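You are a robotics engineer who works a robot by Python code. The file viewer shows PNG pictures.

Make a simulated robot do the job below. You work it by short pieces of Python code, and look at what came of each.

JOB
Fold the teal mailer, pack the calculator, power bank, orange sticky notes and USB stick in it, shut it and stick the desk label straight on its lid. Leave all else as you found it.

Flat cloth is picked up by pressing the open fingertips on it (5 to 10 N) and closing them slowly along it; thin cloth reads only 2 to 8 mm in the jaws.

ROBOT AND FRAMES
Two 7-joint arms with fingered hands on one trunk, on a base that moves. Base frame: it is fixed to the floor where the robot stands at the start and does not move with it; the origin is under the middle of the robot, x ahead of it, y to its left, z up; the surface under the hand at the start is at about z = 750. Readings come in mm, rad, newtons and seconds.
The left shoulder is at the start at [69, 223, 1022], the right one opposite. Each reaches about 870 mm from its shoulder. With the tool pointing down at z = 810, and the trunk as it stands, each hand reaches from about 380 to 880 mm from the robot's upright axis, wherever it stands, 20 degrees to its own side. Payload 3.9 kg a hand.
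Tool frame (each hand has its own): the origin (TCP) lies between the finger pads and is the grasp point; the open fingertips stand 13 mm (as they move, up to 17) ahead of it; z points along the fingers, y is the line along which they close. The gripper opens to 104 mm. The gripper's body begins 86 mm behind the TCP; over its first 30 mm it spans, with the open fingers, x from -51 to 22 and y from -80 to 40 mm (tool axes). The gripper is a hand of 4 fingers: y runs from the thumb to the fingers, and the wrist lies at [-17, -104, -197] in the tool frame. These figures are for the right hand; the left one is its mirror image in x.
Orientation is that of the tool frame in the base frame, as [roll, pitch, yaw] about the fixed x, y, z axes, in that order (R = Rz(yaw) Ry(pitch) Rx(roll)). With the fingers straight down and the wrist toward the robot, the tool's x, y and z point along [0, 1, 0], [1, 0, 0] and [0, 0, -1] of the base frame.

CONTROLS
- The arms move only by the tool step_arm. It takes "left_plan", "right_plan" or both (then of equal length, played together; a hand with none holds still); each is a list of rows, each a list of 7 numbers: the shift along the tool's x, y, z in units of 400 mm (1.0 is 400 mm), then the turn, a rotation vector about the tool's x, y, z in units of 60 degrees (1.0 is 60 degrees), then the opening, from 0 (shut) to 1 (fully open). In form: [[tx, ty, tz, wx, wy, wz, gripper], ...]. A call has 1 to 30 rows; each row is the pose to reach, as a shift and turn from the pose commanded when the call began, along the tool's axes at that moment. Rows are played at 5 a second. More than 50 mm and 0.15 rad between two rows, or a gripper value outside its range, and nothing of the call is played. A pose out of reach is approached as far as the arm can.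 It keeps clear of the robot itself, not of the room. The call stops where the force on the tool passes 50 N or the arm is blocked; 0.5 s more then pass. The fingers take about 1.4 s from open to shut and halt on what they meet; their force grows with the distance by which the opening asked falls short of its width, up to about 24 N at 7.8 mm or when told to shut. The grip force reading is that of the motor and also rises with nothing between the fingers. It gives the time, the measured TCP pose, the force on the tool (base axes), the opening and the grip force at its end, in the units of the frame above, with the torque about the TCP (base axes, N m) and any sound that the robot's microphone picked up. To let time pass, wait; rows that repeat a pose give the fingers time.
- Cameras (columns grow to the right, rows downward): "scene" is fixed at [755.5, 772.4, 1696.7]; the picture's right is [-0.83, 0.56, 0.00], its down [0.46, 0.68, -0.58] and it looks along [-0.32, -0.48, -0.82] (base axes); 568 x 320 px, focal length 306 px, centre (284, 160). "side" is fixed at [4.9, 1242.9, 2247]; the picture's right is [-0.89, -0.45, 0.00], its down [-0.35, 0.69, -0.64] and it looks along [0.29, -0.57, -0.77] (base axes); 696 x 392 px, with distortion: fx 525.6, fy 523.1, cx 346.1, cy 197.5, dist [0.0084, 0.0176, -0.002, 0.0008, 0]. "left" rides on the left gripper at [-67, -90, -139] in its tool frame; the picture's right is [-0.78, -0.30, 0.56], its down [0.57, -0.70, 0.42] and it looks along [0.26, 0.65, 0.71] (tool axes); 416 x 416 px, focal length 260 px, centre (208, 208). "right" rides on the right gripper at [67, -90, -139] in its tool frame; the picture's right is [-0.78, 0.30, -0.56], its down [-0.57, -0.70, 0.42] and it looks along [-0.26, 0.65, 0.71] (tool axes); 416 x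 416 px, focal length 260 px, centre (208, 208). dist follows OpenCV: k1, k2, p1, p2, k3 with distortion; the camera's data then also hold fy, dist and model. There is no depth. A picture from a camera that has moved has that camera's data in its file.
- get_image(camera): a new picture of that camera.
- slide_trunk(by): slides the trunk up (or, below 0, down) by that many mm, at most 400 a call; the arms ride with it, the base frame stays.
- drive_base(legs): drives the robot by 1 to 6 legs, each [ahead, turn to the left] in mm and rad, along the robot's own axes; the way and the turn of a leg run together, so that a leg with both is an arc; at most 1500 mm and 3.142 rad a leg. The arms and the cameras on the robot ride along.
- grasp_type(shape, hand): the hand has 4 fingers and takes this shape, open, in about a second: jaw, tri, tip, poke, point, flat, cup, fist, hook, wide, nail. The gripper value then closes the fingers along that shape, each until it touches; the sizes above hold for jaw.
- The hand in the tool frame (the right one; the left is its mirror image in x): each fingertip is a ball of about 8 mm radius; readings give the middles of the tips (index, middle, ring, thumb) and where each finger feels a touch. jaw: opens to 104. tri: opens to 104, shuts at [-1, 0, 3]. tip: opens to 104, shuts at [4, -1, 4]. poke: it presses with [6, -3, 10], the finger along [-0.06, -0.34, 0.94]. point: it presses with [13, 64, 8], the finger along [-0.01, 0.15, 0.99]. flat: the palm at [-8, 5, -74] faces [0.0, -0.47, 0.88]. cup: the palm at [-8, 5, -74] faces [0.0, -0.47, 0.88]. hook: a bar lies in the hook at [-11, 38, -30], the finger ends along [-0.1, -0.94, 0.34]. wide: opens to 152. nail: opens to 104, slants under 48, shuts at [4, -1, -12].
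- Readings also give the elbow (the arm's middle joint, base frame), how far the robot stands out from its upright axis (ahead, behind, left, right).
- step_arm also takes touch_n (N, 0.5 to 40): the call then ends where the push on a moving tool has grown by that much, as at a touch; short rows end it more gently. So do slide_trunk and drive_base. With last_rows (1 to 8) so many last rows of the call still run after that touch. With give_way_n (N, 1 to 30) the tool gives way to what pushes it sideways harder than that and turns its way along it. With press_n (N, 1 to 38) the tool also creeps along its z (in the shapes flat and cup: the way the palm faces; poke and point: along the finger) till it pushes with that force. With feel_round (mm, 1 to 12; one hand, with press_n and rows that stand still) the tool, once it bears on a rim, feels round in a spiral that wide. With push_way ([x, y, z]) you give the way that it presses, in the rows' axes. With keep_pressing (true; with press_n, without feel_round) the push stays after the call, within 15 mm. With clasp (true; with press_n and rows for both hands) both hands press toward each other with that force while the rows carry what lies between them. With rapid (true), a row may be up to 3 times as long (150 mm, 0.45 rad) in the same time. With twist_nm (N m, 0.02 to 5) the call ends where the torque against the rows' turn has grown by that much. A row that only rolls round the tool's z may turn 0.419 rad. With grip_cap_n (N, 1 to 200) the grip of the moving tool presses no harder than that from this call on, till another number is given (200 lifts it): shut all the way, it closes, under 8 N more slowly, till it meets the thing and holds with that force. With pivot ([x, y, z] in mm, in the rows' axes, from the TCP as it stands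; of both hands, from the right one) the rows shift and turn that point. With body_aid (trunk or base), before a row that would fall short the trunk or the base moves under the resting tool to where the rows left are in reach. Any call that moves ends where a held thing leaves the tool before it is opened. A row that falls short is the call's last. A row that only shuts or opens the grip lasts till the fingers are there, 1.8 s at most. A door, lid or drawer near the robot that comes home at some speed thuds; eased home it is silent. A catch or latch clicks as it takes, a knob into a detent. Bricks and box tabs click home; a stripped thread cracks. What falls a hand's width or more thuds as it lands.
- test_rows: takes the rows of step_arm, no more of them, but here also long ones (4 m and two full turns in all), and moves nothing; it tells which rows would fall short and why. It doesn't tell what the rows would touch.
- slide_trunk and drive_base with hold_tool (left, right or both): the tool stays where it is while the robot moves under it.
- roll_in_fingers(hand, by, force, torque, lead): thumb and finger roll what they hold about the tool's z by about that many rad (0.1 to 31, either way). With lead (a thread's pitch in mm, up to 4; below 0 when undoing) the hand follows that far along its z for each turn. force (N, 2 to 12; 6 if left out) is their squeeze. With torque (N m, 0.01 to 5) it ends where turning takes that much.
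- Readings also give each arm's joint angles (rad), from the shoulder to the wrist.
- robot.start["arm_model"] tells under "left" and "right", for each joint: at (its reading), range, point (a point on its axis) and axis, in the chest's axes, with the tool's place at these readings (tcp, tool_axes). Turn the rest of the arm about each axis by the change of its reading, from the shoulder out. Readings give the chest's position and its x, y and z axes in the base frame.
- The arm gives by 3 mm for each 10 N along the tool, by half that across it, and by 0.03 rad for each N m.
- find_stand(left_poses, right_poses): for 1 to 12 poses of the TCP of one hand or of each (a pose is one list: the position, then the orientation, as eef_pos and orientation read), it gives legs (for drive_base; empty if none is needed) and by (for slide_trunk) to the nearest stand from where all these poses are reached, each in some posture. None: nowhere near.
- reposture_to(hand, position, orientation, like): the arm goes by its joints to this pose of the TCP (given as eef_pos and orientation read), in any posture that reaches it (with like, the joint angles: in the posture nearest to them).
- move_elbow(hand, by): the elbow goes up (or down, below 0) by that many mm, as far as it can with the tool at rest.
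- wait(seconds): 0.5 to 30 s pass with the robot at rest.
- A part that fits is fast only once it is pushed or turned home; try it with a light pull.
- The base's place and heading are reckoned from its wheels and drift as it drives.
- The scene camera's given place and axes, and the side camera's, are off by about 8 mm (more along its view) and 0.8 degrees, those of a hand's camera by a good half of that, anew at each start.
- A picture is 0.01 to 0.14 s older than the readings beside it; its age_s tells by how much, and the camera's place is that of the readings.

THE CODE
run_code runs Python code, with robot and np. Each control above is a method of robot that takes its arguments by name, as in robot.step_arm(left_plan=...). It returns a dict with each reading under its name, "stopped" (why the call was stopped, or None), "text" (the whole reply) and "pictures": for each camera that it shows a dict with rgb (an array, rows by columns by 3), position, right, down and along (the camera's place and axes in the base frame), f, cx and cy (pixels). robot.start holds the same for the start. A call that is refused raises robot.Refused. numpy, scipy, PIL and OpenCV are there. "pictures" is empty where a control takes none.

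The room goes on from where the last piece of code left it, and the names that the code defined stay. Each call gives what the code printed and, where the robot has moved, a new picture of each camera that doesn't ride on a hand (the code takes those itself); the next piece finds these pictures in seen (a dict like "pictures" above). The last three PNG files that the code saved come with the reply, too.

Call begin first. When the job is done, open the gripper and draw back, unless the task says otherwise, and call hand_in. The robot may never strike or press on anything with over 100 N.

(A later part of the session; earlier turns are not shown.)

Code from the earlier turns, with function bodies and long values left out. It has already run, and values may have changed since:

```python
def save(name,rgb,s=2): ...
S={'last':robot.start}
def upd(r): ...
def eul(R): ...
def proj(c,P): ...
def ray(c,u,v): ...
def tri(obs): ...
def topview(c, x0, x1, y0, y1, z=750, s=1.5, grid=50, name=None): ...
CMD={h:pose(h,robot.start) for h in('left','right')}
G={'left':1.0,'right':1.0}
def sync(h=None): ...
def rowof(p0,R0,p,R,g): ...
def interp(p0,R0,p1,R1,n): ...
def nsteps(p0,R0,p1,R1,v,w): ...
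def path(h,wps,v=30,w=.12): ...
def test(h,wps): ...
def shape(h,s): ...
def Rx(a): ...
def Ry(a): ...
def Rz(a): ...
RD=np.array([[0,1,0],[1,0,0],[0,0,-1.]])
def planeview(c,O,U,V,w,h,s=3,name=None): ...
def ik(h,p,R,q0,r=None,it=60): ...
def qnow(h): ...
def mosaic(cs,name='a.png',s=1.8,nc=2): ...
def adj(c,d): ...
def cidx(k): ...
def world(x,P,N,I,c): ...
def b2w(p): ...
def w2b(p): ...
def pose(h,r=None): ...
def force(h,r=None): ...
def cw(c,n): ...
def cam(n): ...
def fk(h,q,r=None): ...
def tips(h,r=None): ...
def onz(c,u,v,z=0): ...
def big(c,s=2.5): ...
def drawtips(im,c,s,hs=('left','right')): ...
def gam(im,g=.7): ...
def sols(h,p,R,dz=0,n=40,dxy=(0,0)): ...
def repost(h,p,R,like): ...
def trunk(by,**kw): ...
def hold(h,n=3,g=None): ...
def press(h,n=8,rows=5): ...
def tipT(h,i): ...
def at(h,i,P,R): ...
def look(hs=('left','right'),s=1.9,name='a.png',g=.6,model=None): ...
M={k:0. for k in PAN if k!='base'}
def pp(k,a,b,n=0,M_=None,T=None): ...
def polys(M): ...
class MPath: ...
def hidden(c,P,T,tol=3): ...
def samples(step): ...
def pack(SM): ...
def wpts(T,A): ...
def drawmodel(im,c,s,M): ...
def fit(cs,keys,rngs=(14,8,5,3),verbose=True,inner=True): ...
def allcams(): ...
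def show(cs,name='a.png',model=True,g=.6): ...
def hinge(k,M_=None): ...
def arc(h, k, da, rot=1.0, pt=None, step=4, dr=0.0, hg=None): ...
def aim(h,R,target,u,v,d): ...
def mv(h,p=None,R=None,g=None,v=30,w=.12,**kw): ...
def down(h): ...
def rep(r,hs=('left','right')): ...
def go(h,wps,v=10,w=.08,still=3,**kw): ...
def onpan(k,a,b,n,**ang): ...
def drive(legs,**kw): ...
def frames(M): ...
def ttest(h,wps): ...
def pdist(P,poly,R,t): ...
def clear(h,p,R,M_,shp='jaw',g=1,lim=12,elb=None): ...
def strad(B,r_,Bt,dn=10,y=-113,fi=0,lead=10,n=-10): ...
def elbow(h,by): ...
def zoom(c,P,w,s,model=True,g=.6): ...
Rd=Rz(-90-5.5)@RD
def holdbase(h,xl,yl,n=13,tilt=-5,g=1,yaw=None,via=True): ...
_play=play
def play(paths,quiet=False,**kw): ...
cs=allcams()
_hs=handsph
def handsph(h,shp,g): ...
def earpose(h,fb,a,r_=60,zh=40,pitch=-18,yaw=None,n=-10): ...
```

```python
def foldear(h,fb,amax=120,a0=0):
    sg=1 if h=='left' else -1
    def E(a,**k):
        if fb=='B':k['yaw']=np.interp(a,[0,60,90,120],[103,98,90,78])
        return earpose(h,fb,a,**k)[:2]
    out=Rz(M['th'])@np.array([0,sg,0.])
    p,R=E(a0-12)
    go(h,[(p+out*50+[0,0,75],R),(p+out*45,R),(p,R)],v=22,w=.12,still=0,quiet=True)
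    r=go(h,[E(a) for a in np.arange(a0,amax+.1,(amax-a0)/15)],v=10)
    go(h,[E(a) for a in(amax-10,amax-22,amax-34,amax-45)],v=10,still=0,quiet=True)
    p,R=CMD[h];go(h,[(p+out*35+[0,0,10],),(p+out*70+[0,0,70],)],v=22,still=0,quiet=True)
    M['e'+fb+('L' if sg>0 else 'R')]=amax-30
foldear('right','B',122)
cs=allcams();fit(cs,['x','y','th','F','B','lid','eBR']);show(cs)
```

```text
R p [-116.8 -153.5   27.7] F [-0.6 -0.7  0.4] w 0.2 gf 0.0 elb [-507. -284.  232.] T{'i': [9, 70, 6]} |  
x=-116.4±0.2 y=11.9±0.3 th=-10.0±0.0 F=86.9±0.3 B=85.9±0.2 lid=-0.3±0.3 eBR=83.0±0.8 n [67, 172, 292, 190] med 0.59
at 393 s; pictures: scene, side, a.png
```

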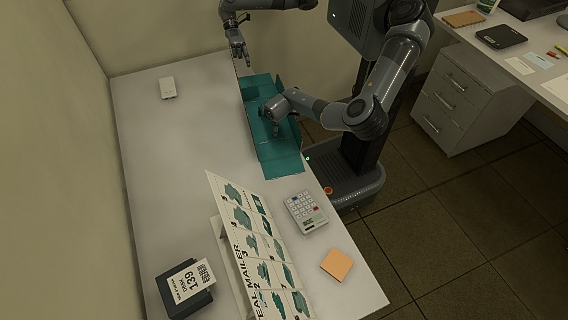

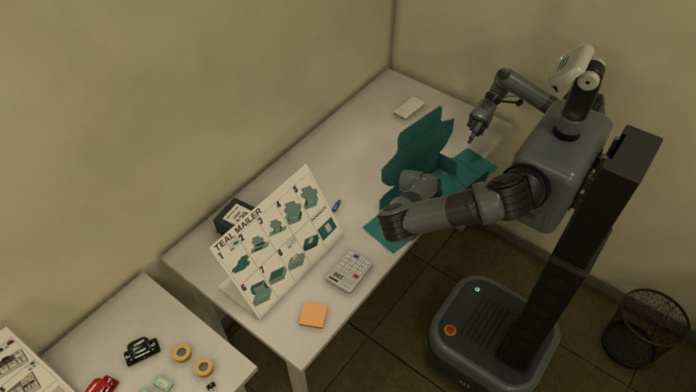

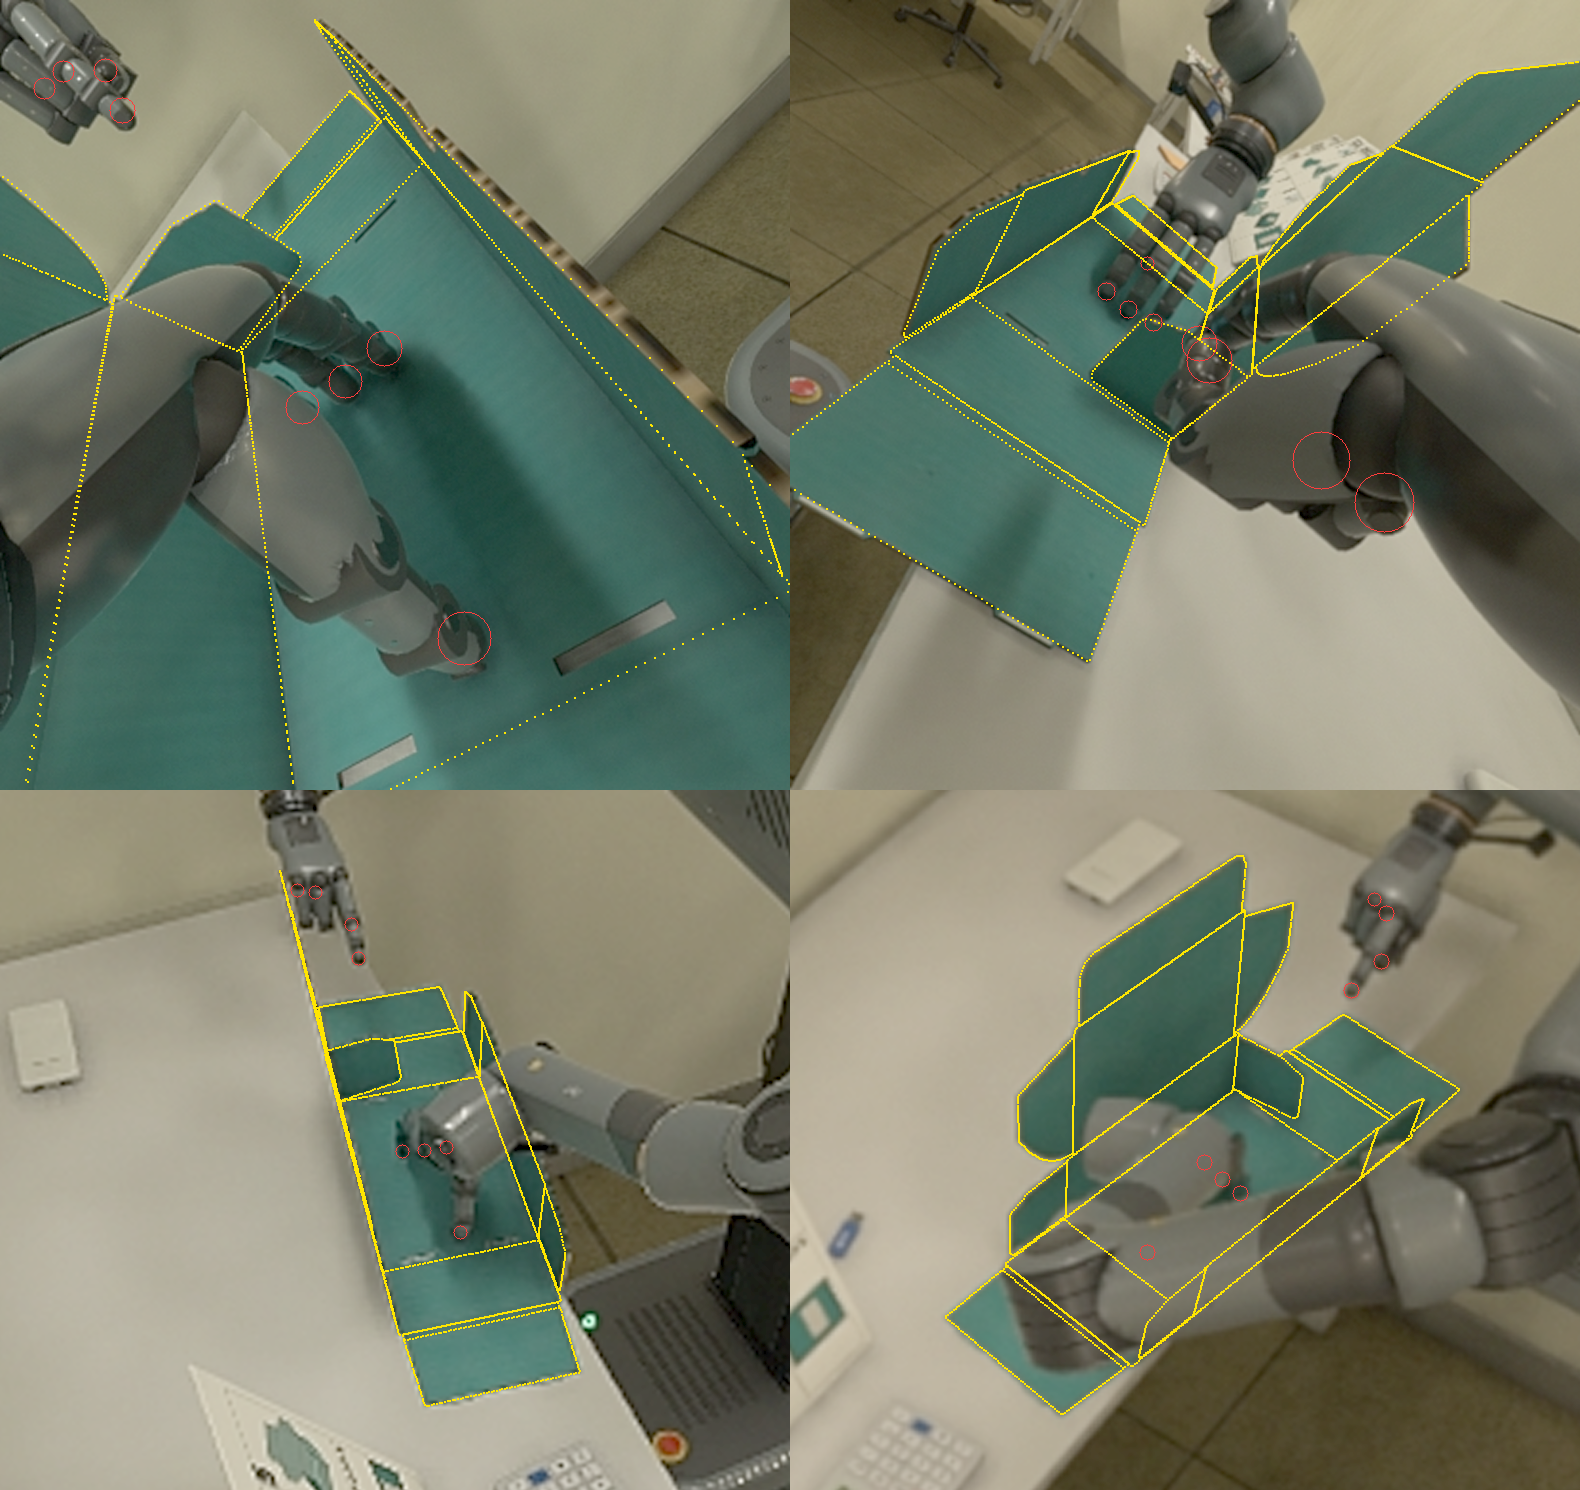

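```python
foldear('right','F',127)
M['eFR']=88;cs=allcams();fit(cs,['x','y','th','F','B','lid','eBR','eFR']);show(cs);print(qnow('right'))
```

```text
R p [-160.4 -137.7   25. ] F [ 0.2 -0.8  0.3] w 96.1 gf 0.0 elb [-519. -292.  241.] T{'i': [17, 68, 6]} |  
x=-116.5±0.2 y=12.0±0.3 th=-10.1±0.0 F=88.6±0.2 B=85.7±0.2 lid=0.1±0.3 eBR=83.5±0.8 eFR=86.6±0.7 n [74, 124, 292, 196] med 0.46
[-0.53  0.59  0.36  2.1   1.65 -1.44 -1.32]
at 409 s; pictures: scene, side, a.png
```

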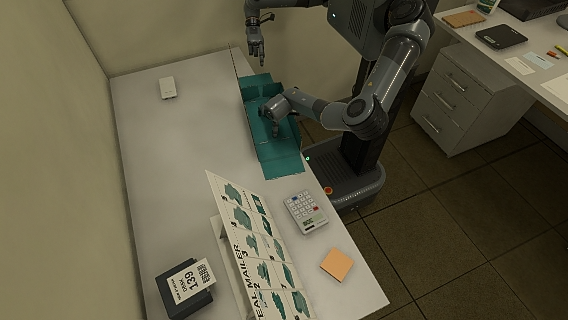

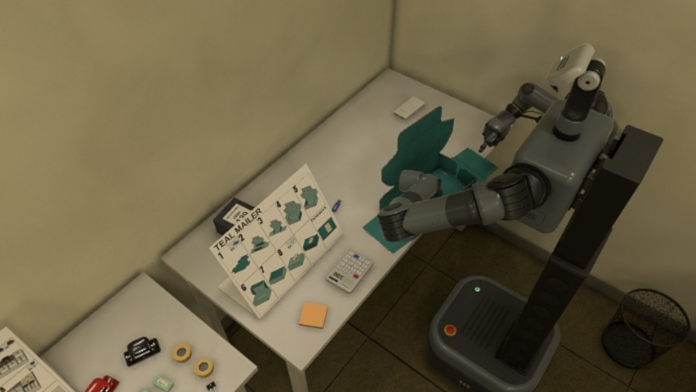

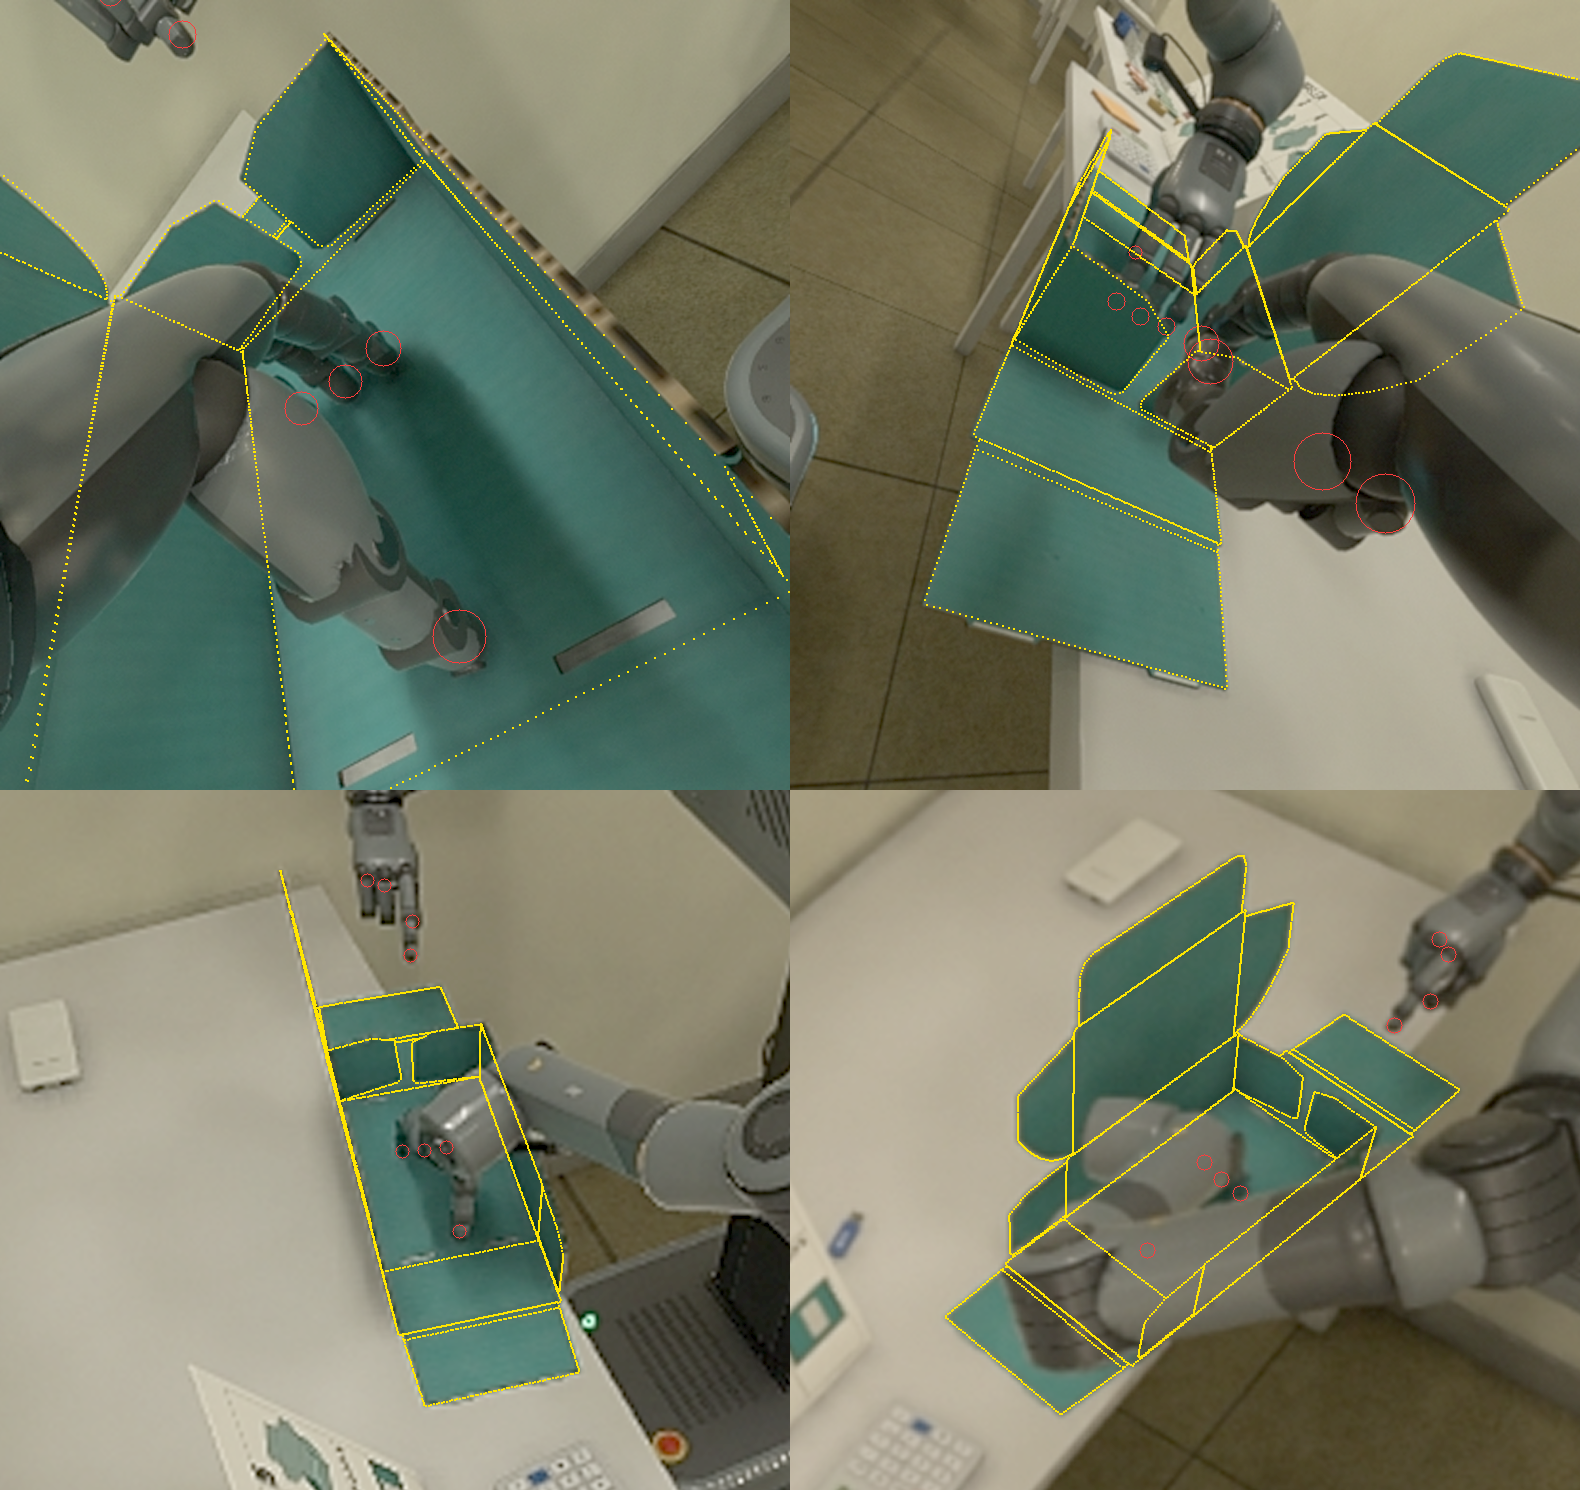

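```python
def sidethumb(h,A,tilt,xl=-45,e=None,yf=279,n=-10.5,psi=None):
    sg=1 if h=='left' else -1;s='L' if sg>0 else 'R'
    e=np.interp(A,[0,28],[0,12]) if e is None else e
    Mk={**M,'o'+s:A,'s'+s:e,'i'+s:e}
    R=Rz(M['th']-sg*90)@Ry(tilt)@RD
    return pp('i'+s,xl,sg*yf,n,M_=Mk)-R@np.array([0,-30.3,-12.7]),R
p,R=sidethumb('right',0,-30,yf=312,n=-14)
go('right',[(p+[0,0,110],R)],v=25,w=.12,still=0)
shape('right','nail');play({'right':hold('right',6,.42)},quiet=True)
W_=[(p,R),sidethumb('right',0,-30,n=-14)]
print(ttest('right',W_+[sidethumb('right',A,t) for A,t in((10,-28),(30,-20),(60,-5))]))
go('right',W_,v=12);print(tips('right'))
cs=allcams();show(cs)
```

```text
R p [-208.  -255.6  103.2] F [ 0.1 -1.3 -0.3] w 96.1 gf 0.2 elb [-551. -324.  276.]  |  
every row is in reach
R p [-205.6 -222.5   -7.5] F [-0.1 -0.9 -0.1] w 43.2 gf 0.1 elb [-527. -295.  245.] T{'t': [-1, -39, -31]} |  
[[-212.85 -202.86   17.08]
 [-199.43 -249.67   30.64]
 [-182.25 -260.1    36.25]
 [-212.67 -255.2   -12.02]]
at 419 s; pictures: scene, side, a.png
```

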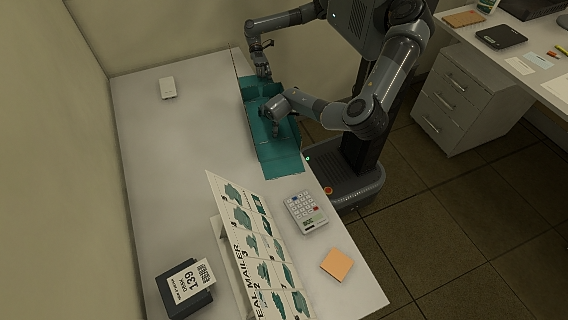

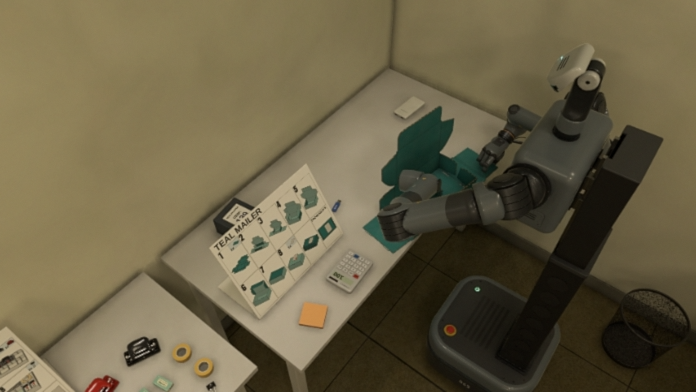

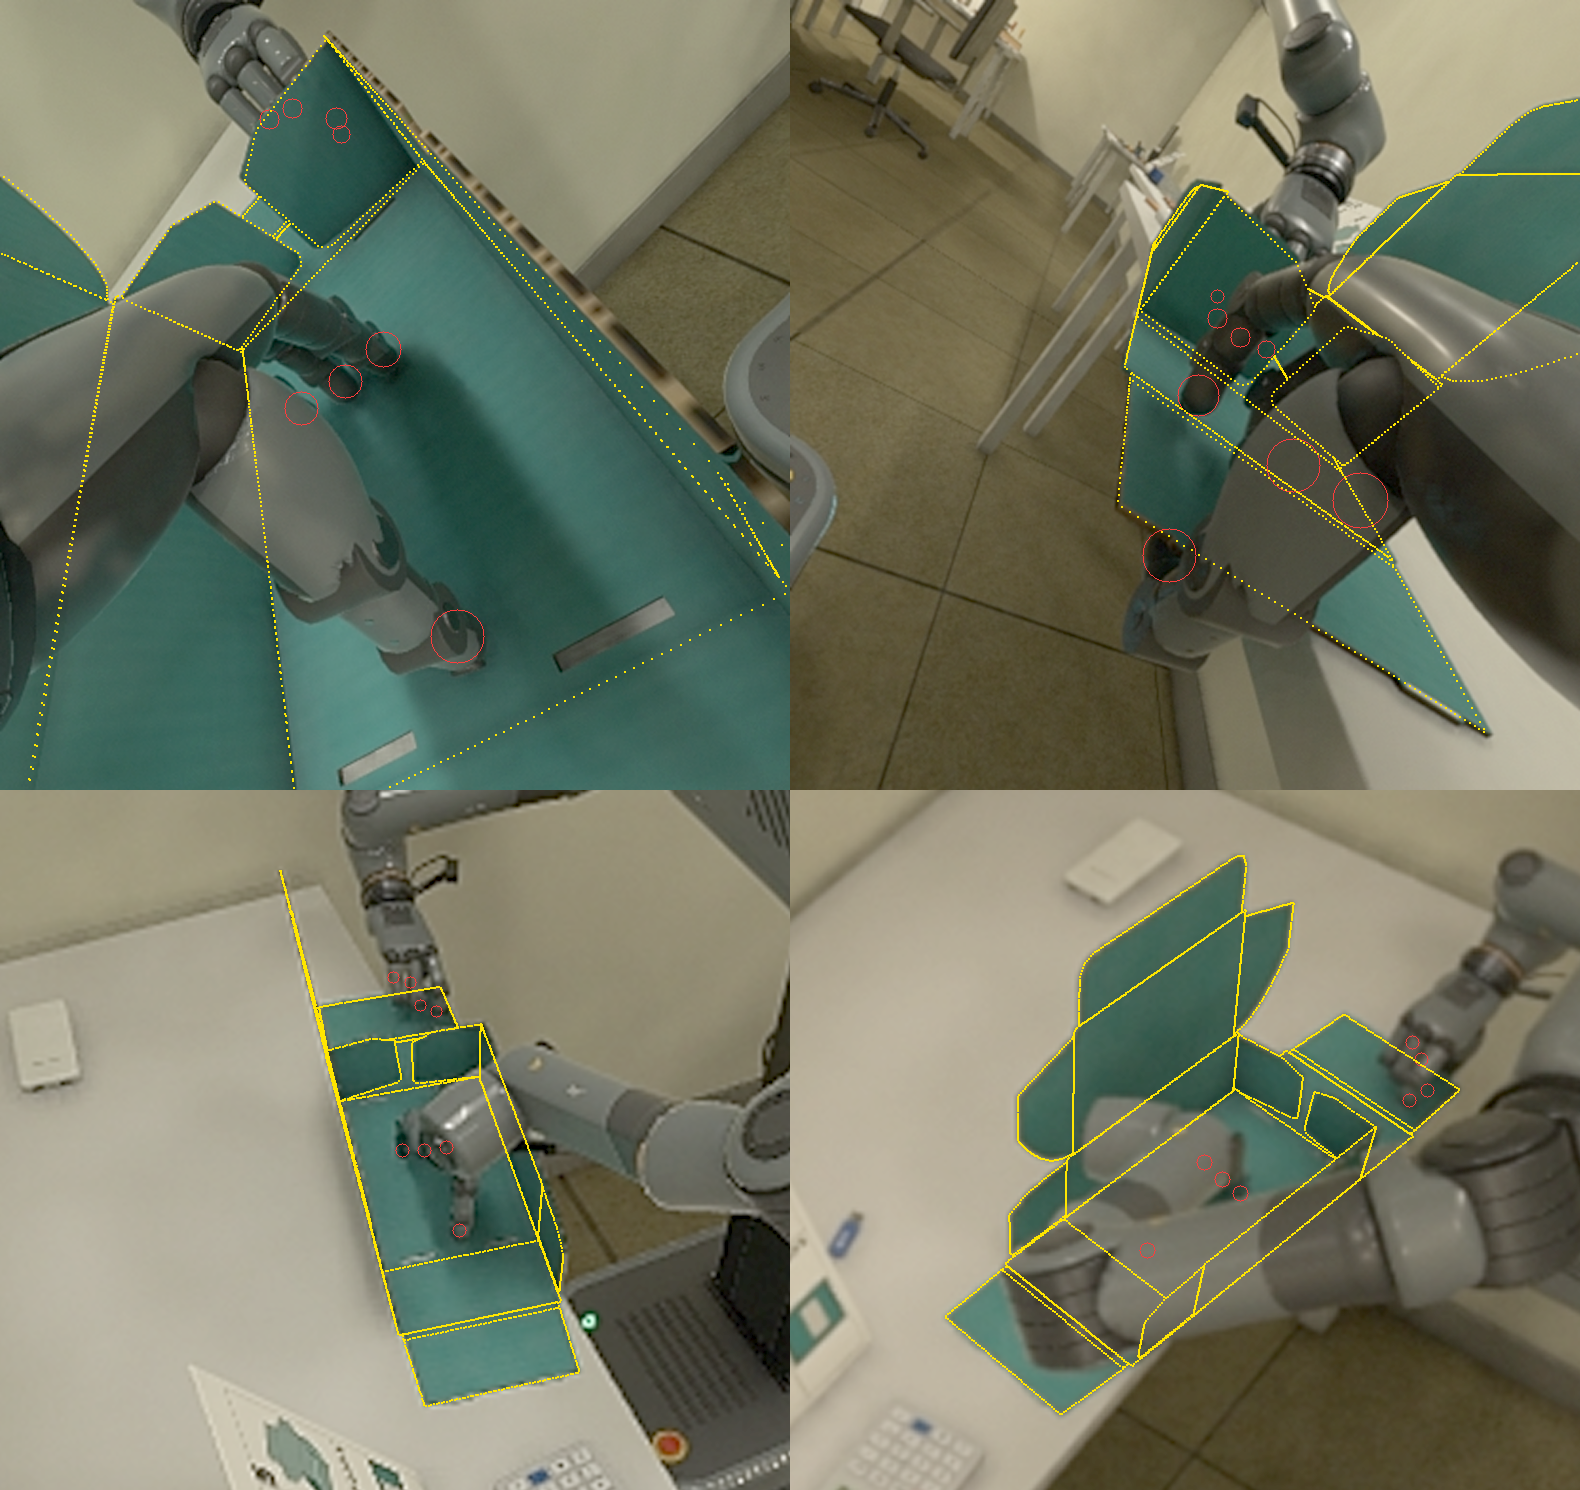

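```python
tl=lambda A:np.interp(A,[0,10,30,60,90],[-30,-28,-20,-8,0])
for As in((0,4,8,14,20),(26,32,38,44),(50,56,62)):
    r=go('right',[sidethumb('right',A,tl(A),yf=283) for A in As],v=10)
    if r['short'] or np.linalg.norm(force('right'))>5:break
M.update(oR=As[-1],sR=12,iR=12);cs=allcams();fit(cs,['x','y','th','oR','iR']);show(cs)
```

```text
R p [-203.6 -211.6   68.2] F [-0.  -0.2 -0.7] w 43.2 gf 0.0 elb [-555. -304.  264.] T{'t': [2, -24, -17]} |  
R p [-195.4 -168.   120.4] F [-0.4 -0.7 -0.6] w 43.3 gf 0.1 elb [-557. -318.  272.] T{'t': [0, -22, -14]} |  
R p [-186.8 -127.6  140.7] F [-0.5 -0.8 -0.4] w 43.3 gf 0.0 elb [-535. -325.  270.] T{'t': [-1, -24, -13]} |  
x=-112.0±0.2 y=12.1±0.3 th=-10.0±0.1 oR=63.8±0.4 iR=6.0±1.0 n [61, 65, 198, 138] med 1.21
at 428 s; pictures: scene, side, a.png
```

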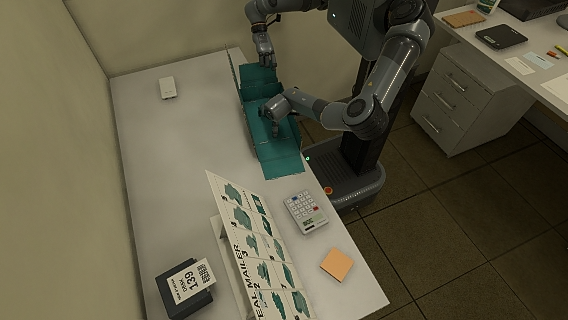

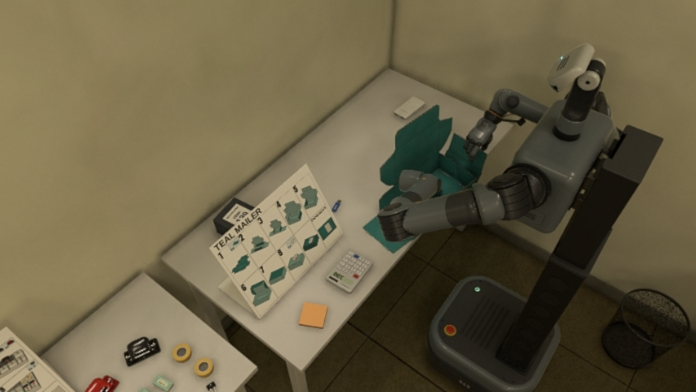

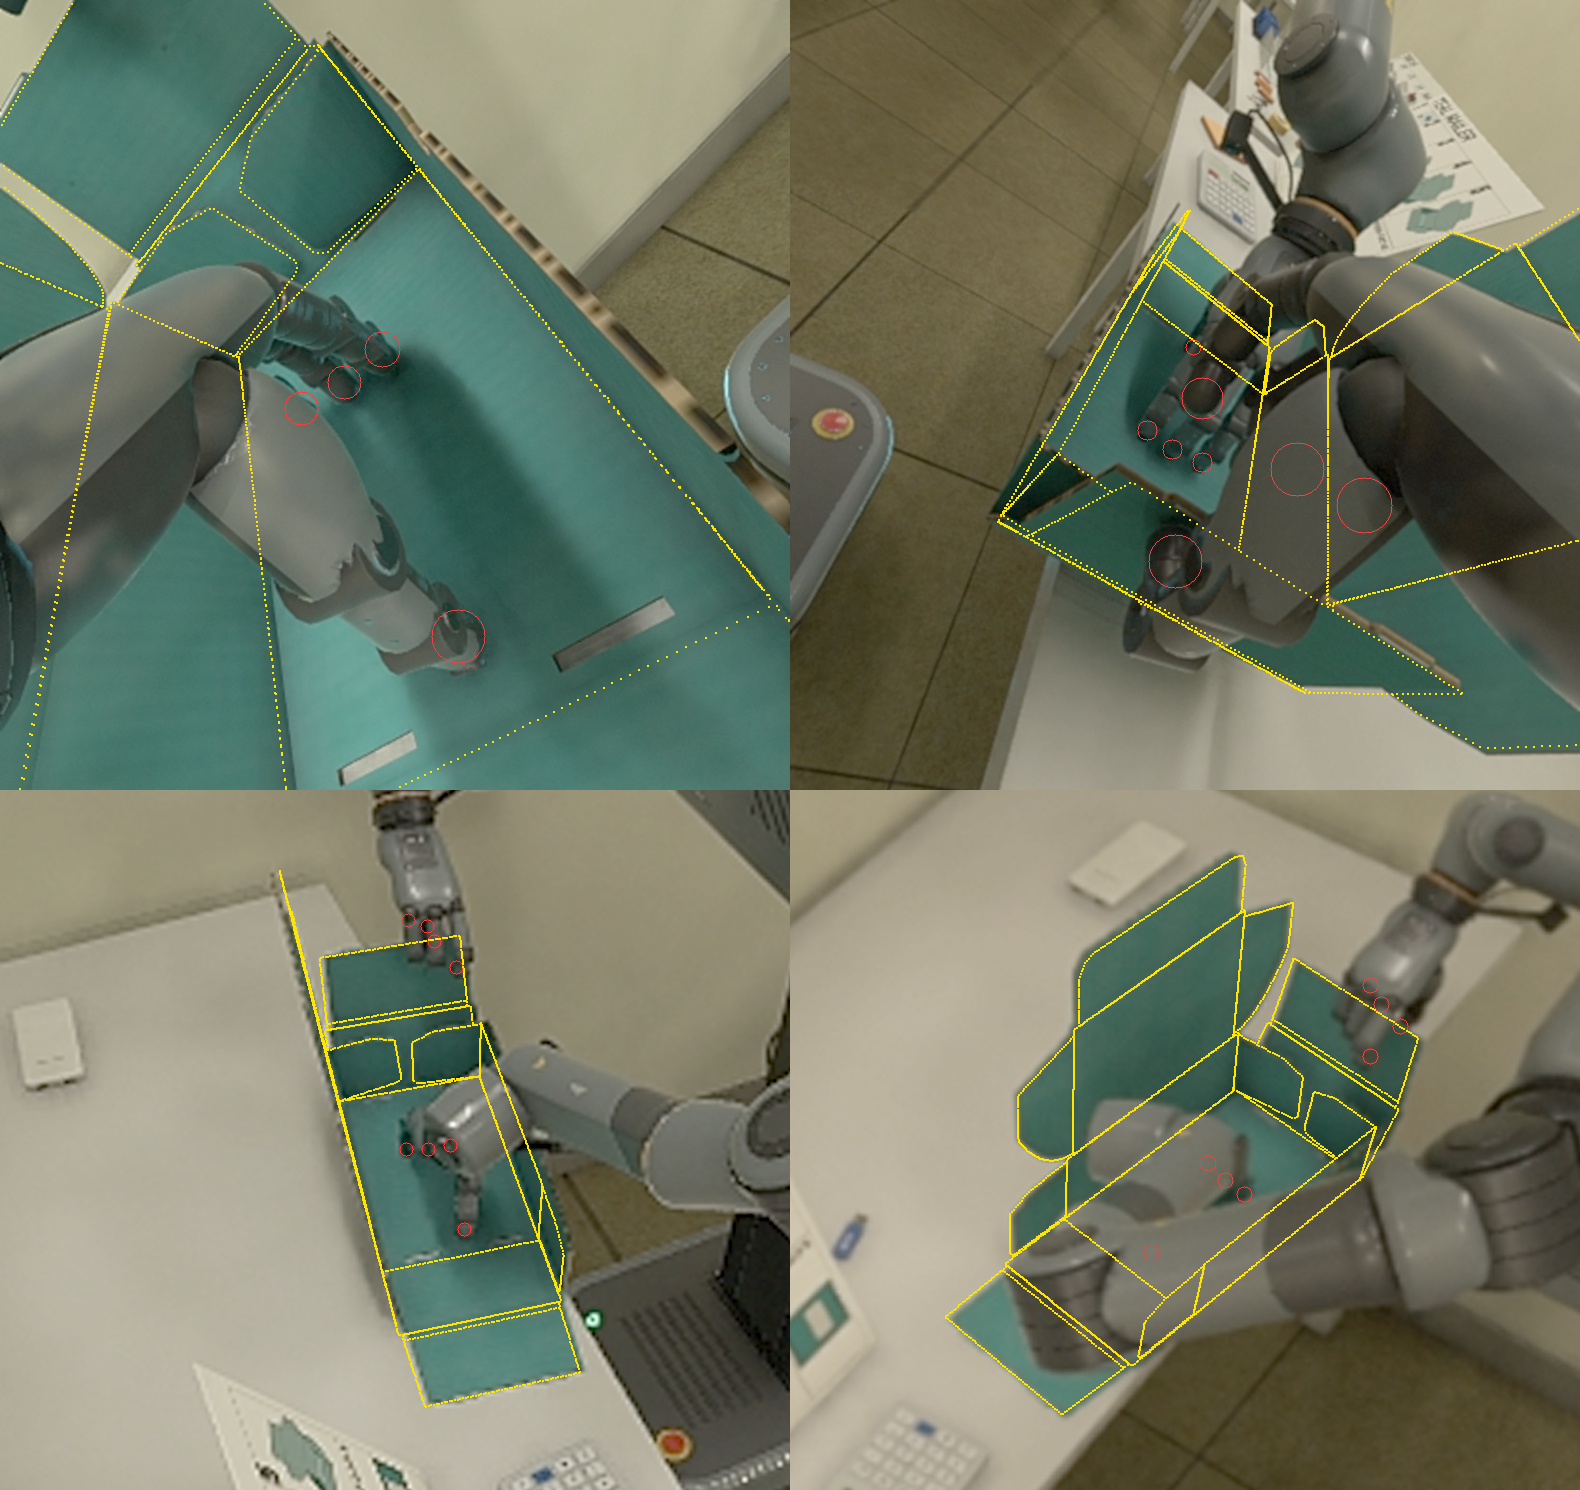

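```python
M.update(x=-116.5,y=12,th=-10.1)
go('right',[sidethumb('right',A,-15,yf=284,e=e) for A,e in((52,8),(42,4),(32,0),(26,0))],v=10)
go('right',[sidethumb('right',26,-15,yf=325,e=0)],v=10,still=0)
go('right',[(CMD['right'][0]+[0,-10,110],)],v=25,still=0)
shape('right','jaw')
M.update(oR=32,sR=0,iR=0);cs=allcams();fit(cs,['oR','iR','B','F','lid']);show(cs)
```

```text
R p [-202.9 -214.3   58.5] F [0.1 0.  0.3] w 42.7 gf 0.1 elb [-557. -317.  270.]  |  
R p [-210.6 -252.6   76.8] F [-0.6  0.1  0.2] w 42.6 gf 0.0 elb [-559. -326.  281.]  |  
R p [-208.6 -262.   186.7] F [-0.9 -0.9  0.2] w 42.6 gf 0.1 elb [-562. -345.  300.]  |  
oR=34.0±1.2 iR=0.7±2.7 B=82.5±0.3 F=88.1±0.2 lid=1.4±0.4 n [86, 77, 211, 202] med 0.72
at 438 s; pictures: scene, side, a.png
```

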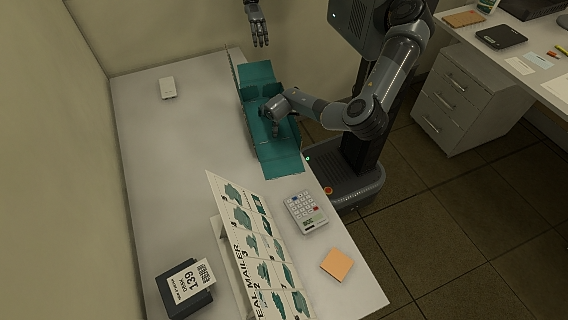

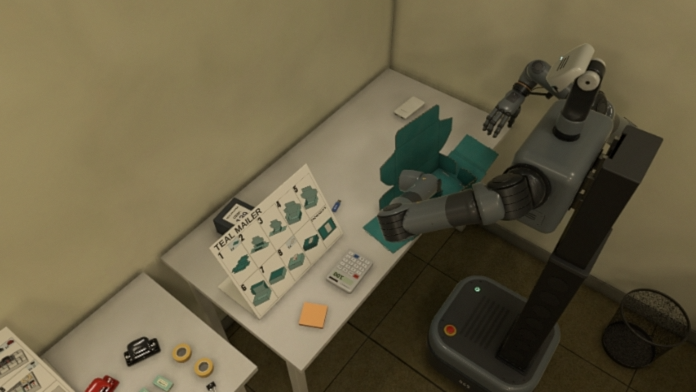

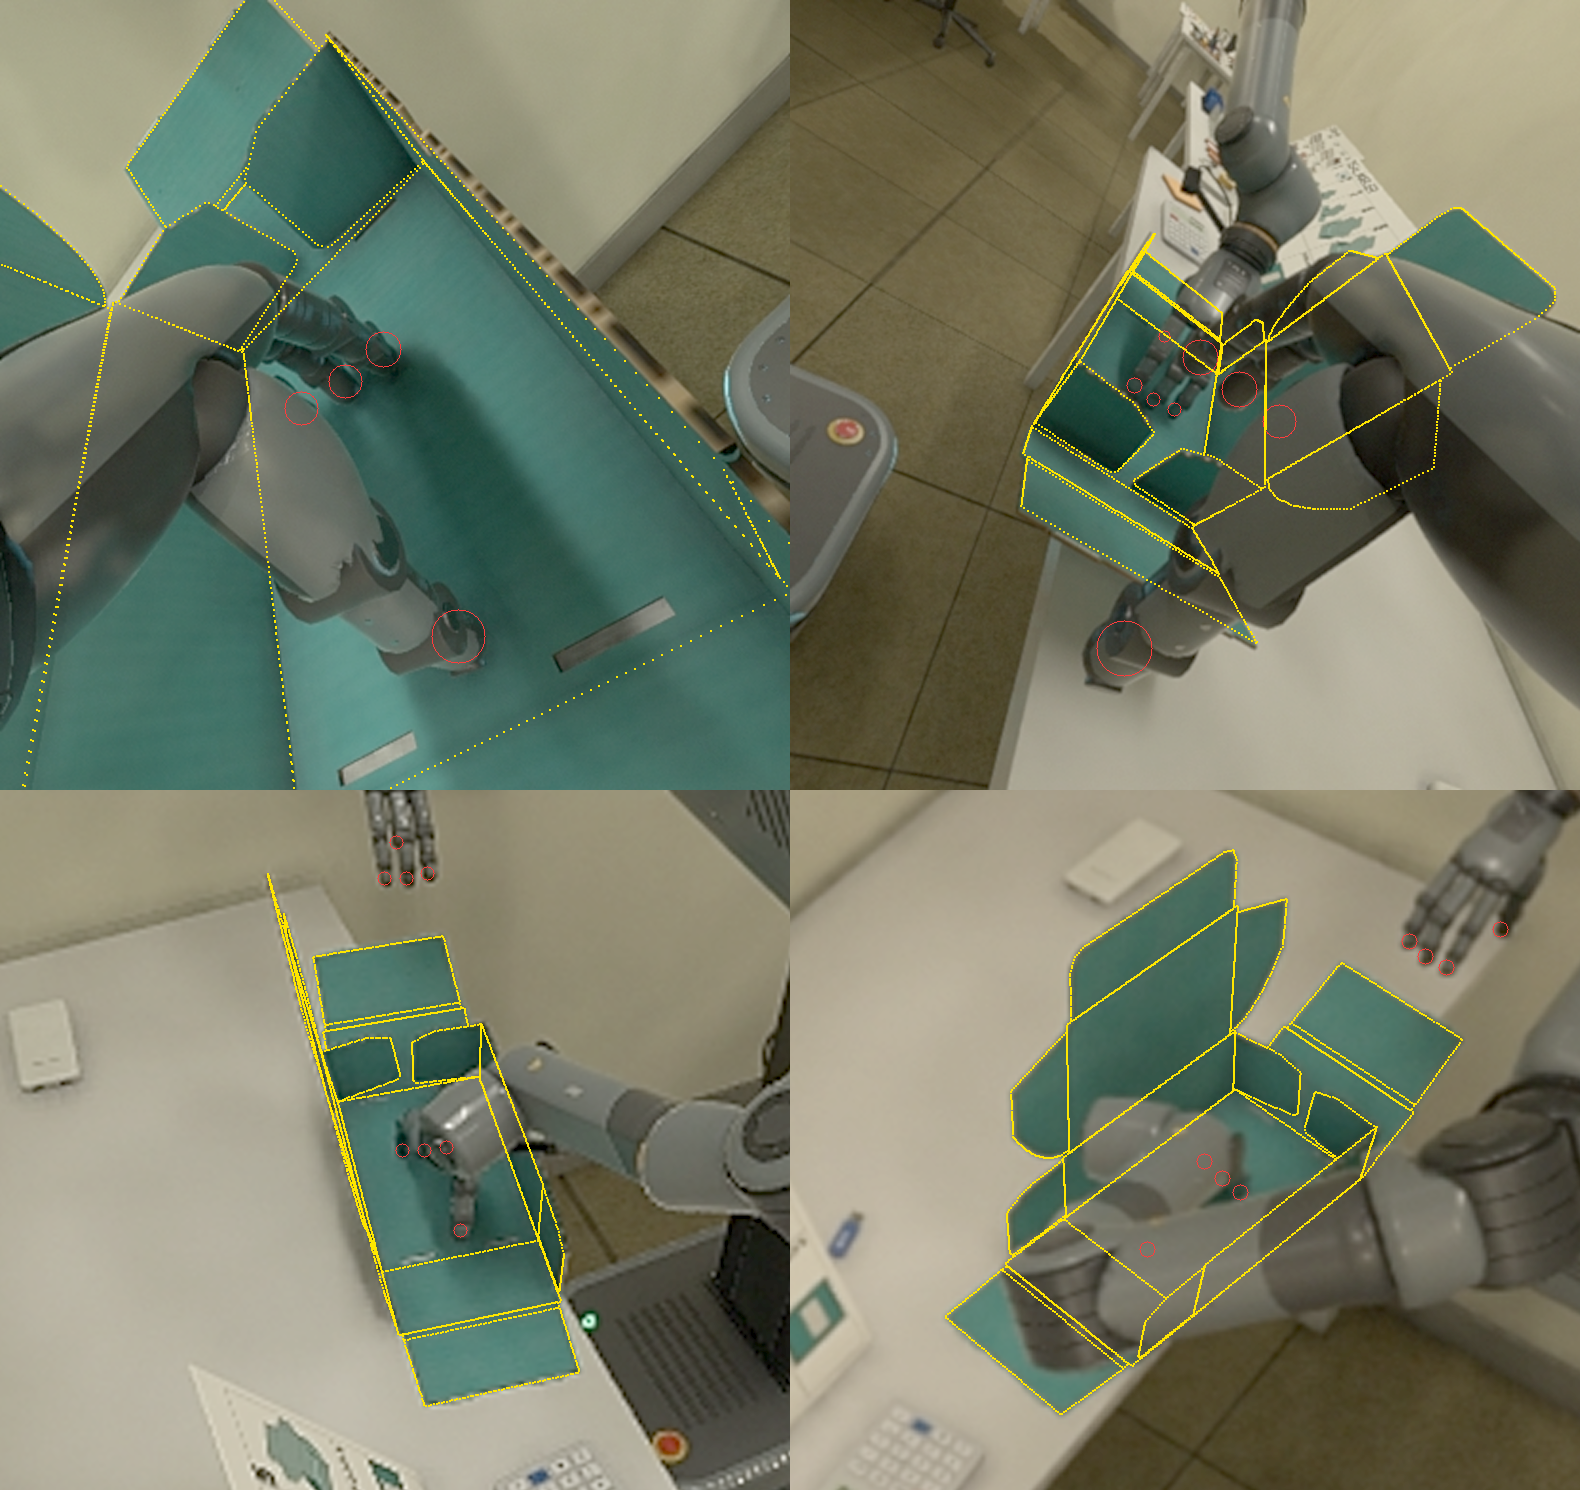

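```python
M['B']=83.5;M['lid']=.5
mv('left',CMD['left'][0]+[0,0,20],quiet=True);sync('left')
def cpl(th,x_=-116.5,y_=12,gap=0):
    Mk={**M,'th':th,'x':x_,'y':y_}
    Rl=Rz(th-75)@RD;pl_=pp('base',-82+14+gap,95,22,M_=Mk)-Rl@np.array([0,-60,1.])
    Rr=Rz(th+25)@Ry(-5)@RD;pr_=pp('base',-82-12-gap,-95,25,M_=Mk)-Rr@np.array([13,65,-1.])
    return (pl_,Rl),(pr_,Rr),Mk
l_,r_,Mk=cpl(-10.1,gap=5);print(clear('left',*l_,Mk),'|',clear('right',*r_,Mk,'point'))
shape('right','point')
W_=[(r_[0]+[-15,-40,110],r_[1]),(r_[0]+[-15,0,10],r_[1]),r_]
t=ttest('right',W_+[cpl(9)[1]]);print(t,ttest('left',[l_,cpl(9)[0]]))
```

```text
base:mtip=9 base:itip=10 base:ttip=10 F:tmcp=5 F:tb2=8 F:tip2=8 table:mtip=12 | F:itip=6 F:idip=10
right hand would fall short: row 1, 2, 3, 4 (row 1: joint 1, 4 at its end (1 is at the shoulder); short by 115.0 mm and 0.768 rad; another posture of the arm reaches the last pose; with body_aid the robot looks for a place from which the rows are in reach) every row is in reach
at 443 s; pictures: scene, side
```

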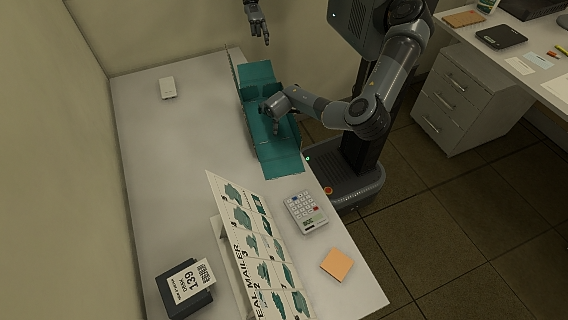

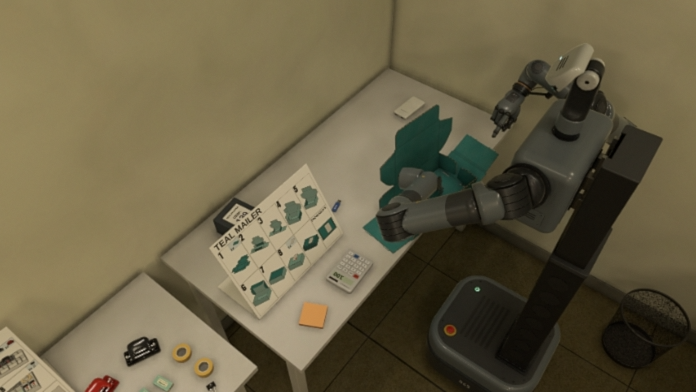

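```python
def cpl(th,x_=-116.5,y_=12,gap=0):
    Mk={**M,'th':th,'x':x_,'y':y_}
    Rl=Rz(th-75)@RD;pl_=pp('base',-82+15+gap,90,24,M_=Mk)-Rl@np.array([0,-60,1.])
    Rr=Rz(th+58)@Ry(-5)@RD;pr_=pp('iR',-77-9-gap,-262,0,M_=Mk)+[0,0,-12]-Rr@np.array([13,65,-1.])
    return (pl_,Rl),(pr_,Rr),Mk
l_,r_,Mk=cpl(-10.1,gap=6);print(clear('left',*l_,Mk),'|',clear('right',*r_,Mk,'point'))
W_=[(r_[0]+[-15,-15,70],r_[1]),(r_[0]+[-10,0,10],r_[1]),r_]
t=ttest('right',W_+[cpl(9)[1]]);print(t)
if 'every' in t:
    go('right',W_,v=20,still=0);go('left',[l_],v=12,still=0)
    ths=np.linspace(-10,10,16)
    Pl=[(*cpl(a)[0],G['left']) for a in ths];Pr=[(*cpl(a)[1],G['right']) for a in ths]
    play({'left':Pl+Pl[-1:]*2,'right':Pr+Pr[-1:]*2})
    l_,r_,Mk=cpl(10,gap=12);play({'left':path('left',[l_],8),'right':path('right',[r_],8)})
    M['th']=9;cs=allcams();fit(cs,['x','y','th'],rngs=(25,14,8,4));show(cs)
```

```text
base:mtip=11 base:itip=12 F:tmcp=7 F:tip2=11 F:tb2=11 | iR:itip=8 iR:idip=9
right hand would fall short: row 1 (row 1: joint 1, 4 at its end (1 is at the shoulder); short by 3.0 mm and 0.017 rad; another posture of the arm reaches the last pose; with body_aid the robot looks for a place from which the rows are in reach)
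at 443 s; pictures: scene, side
```

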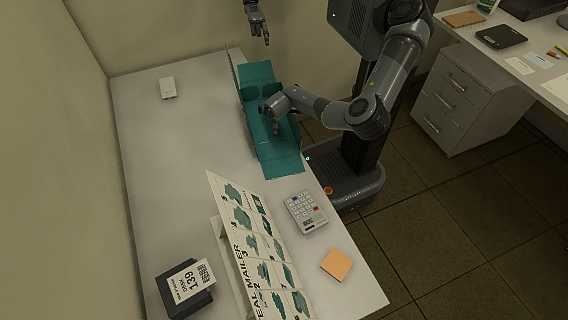

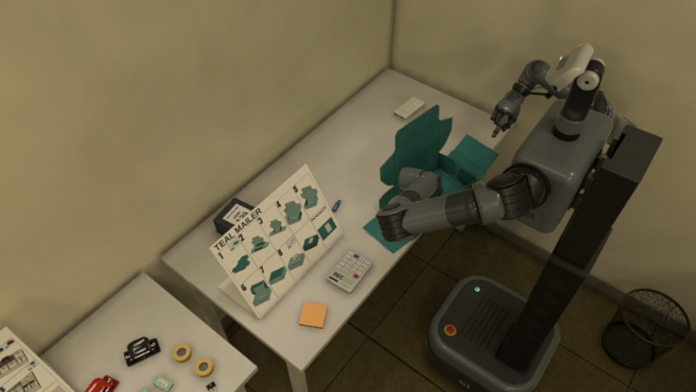

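```python
drive([[-50,0]],hold_tool='both')
W_=[(r_[0]+[-8,-10,60],r_[1]),(r_[0]+[-8,0,10],r_[1]),r_]
t=ttest('right',W_+[cpl(9)[1]]);print(t)
if 'every' in t:
    go('right',W_,v=20,still=0);go('left',[l_],v=12,still=0)
    ths=np.linspace(-10,10,16)
    Pl=[(*cpl(a)[0],G['left']) for a in ths];Pr=[(*cpl(a)[1],G['right']) for a in ths]
    play({'left':Pl+Pl[-1:]*2,'right':Pr+Pr[-1:]*2})
    l_,r_,Mk=cpl(10,gap=12);play({'left':path('left',[l_],8),'right':path('right',[r_],8)})
    M['th']=9;cs=allcams();fit(cs[1:],['x','y','th'],rngs=(25,14,8,4));show(cs)
```

```text
L p [-115.    57.2   28.2] F [-0.1 -0.4  0.8] w 98.6 gf 0.1 elb [-255.  432.  390.]  | R p [-208.5 -263.2  185.3] F [ 0.2  0.1 -0.5] w 95.8 gf 0.0 elb [-565. -363.  298.]  |  
chest [-568.85   68.49  486.7 ]
every row is in reach
R p [-283.7 -263.9   61.6] F [ 0.1 -0.1  0.5] w 95.8 gf 0.1 elb [-691. -275.  299.]  |  
L p [-156.1   52.4   25.9] F [-0.1  0.3 -0.8] w 98.6 gf 0.0 elb [-282.  450.  369.]  |  
L p [-173.5   33.2   26.3] F [ 0.3 -0.2  0.4] w 98.2 gf 0.2 elb [-335.  451.  303.]  | R p [-173.8 -302.8   61.1] F [-0.  -0.1 -0.2] w 95.8 gf 0.0 elb [-550. -346.  276.]  |  
L p [-160.9   36.6   25.8] F [-0.8 -0.2 -0.1] w 98.2 gf 0.1 elb [-328.  450.  307.]  | R p [-184.5 -303.4   59. ] F [-0.8 -0.5  0.4] w 95.8 gf 0.1 elb [-558. -349.  278.]  |  
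x=-112.3±0.2 y=7.0±0.3 th=7.4±0.1 n [66, 223, 215] med 0.82
at 454 s; pictures: scene, side, a.png
```

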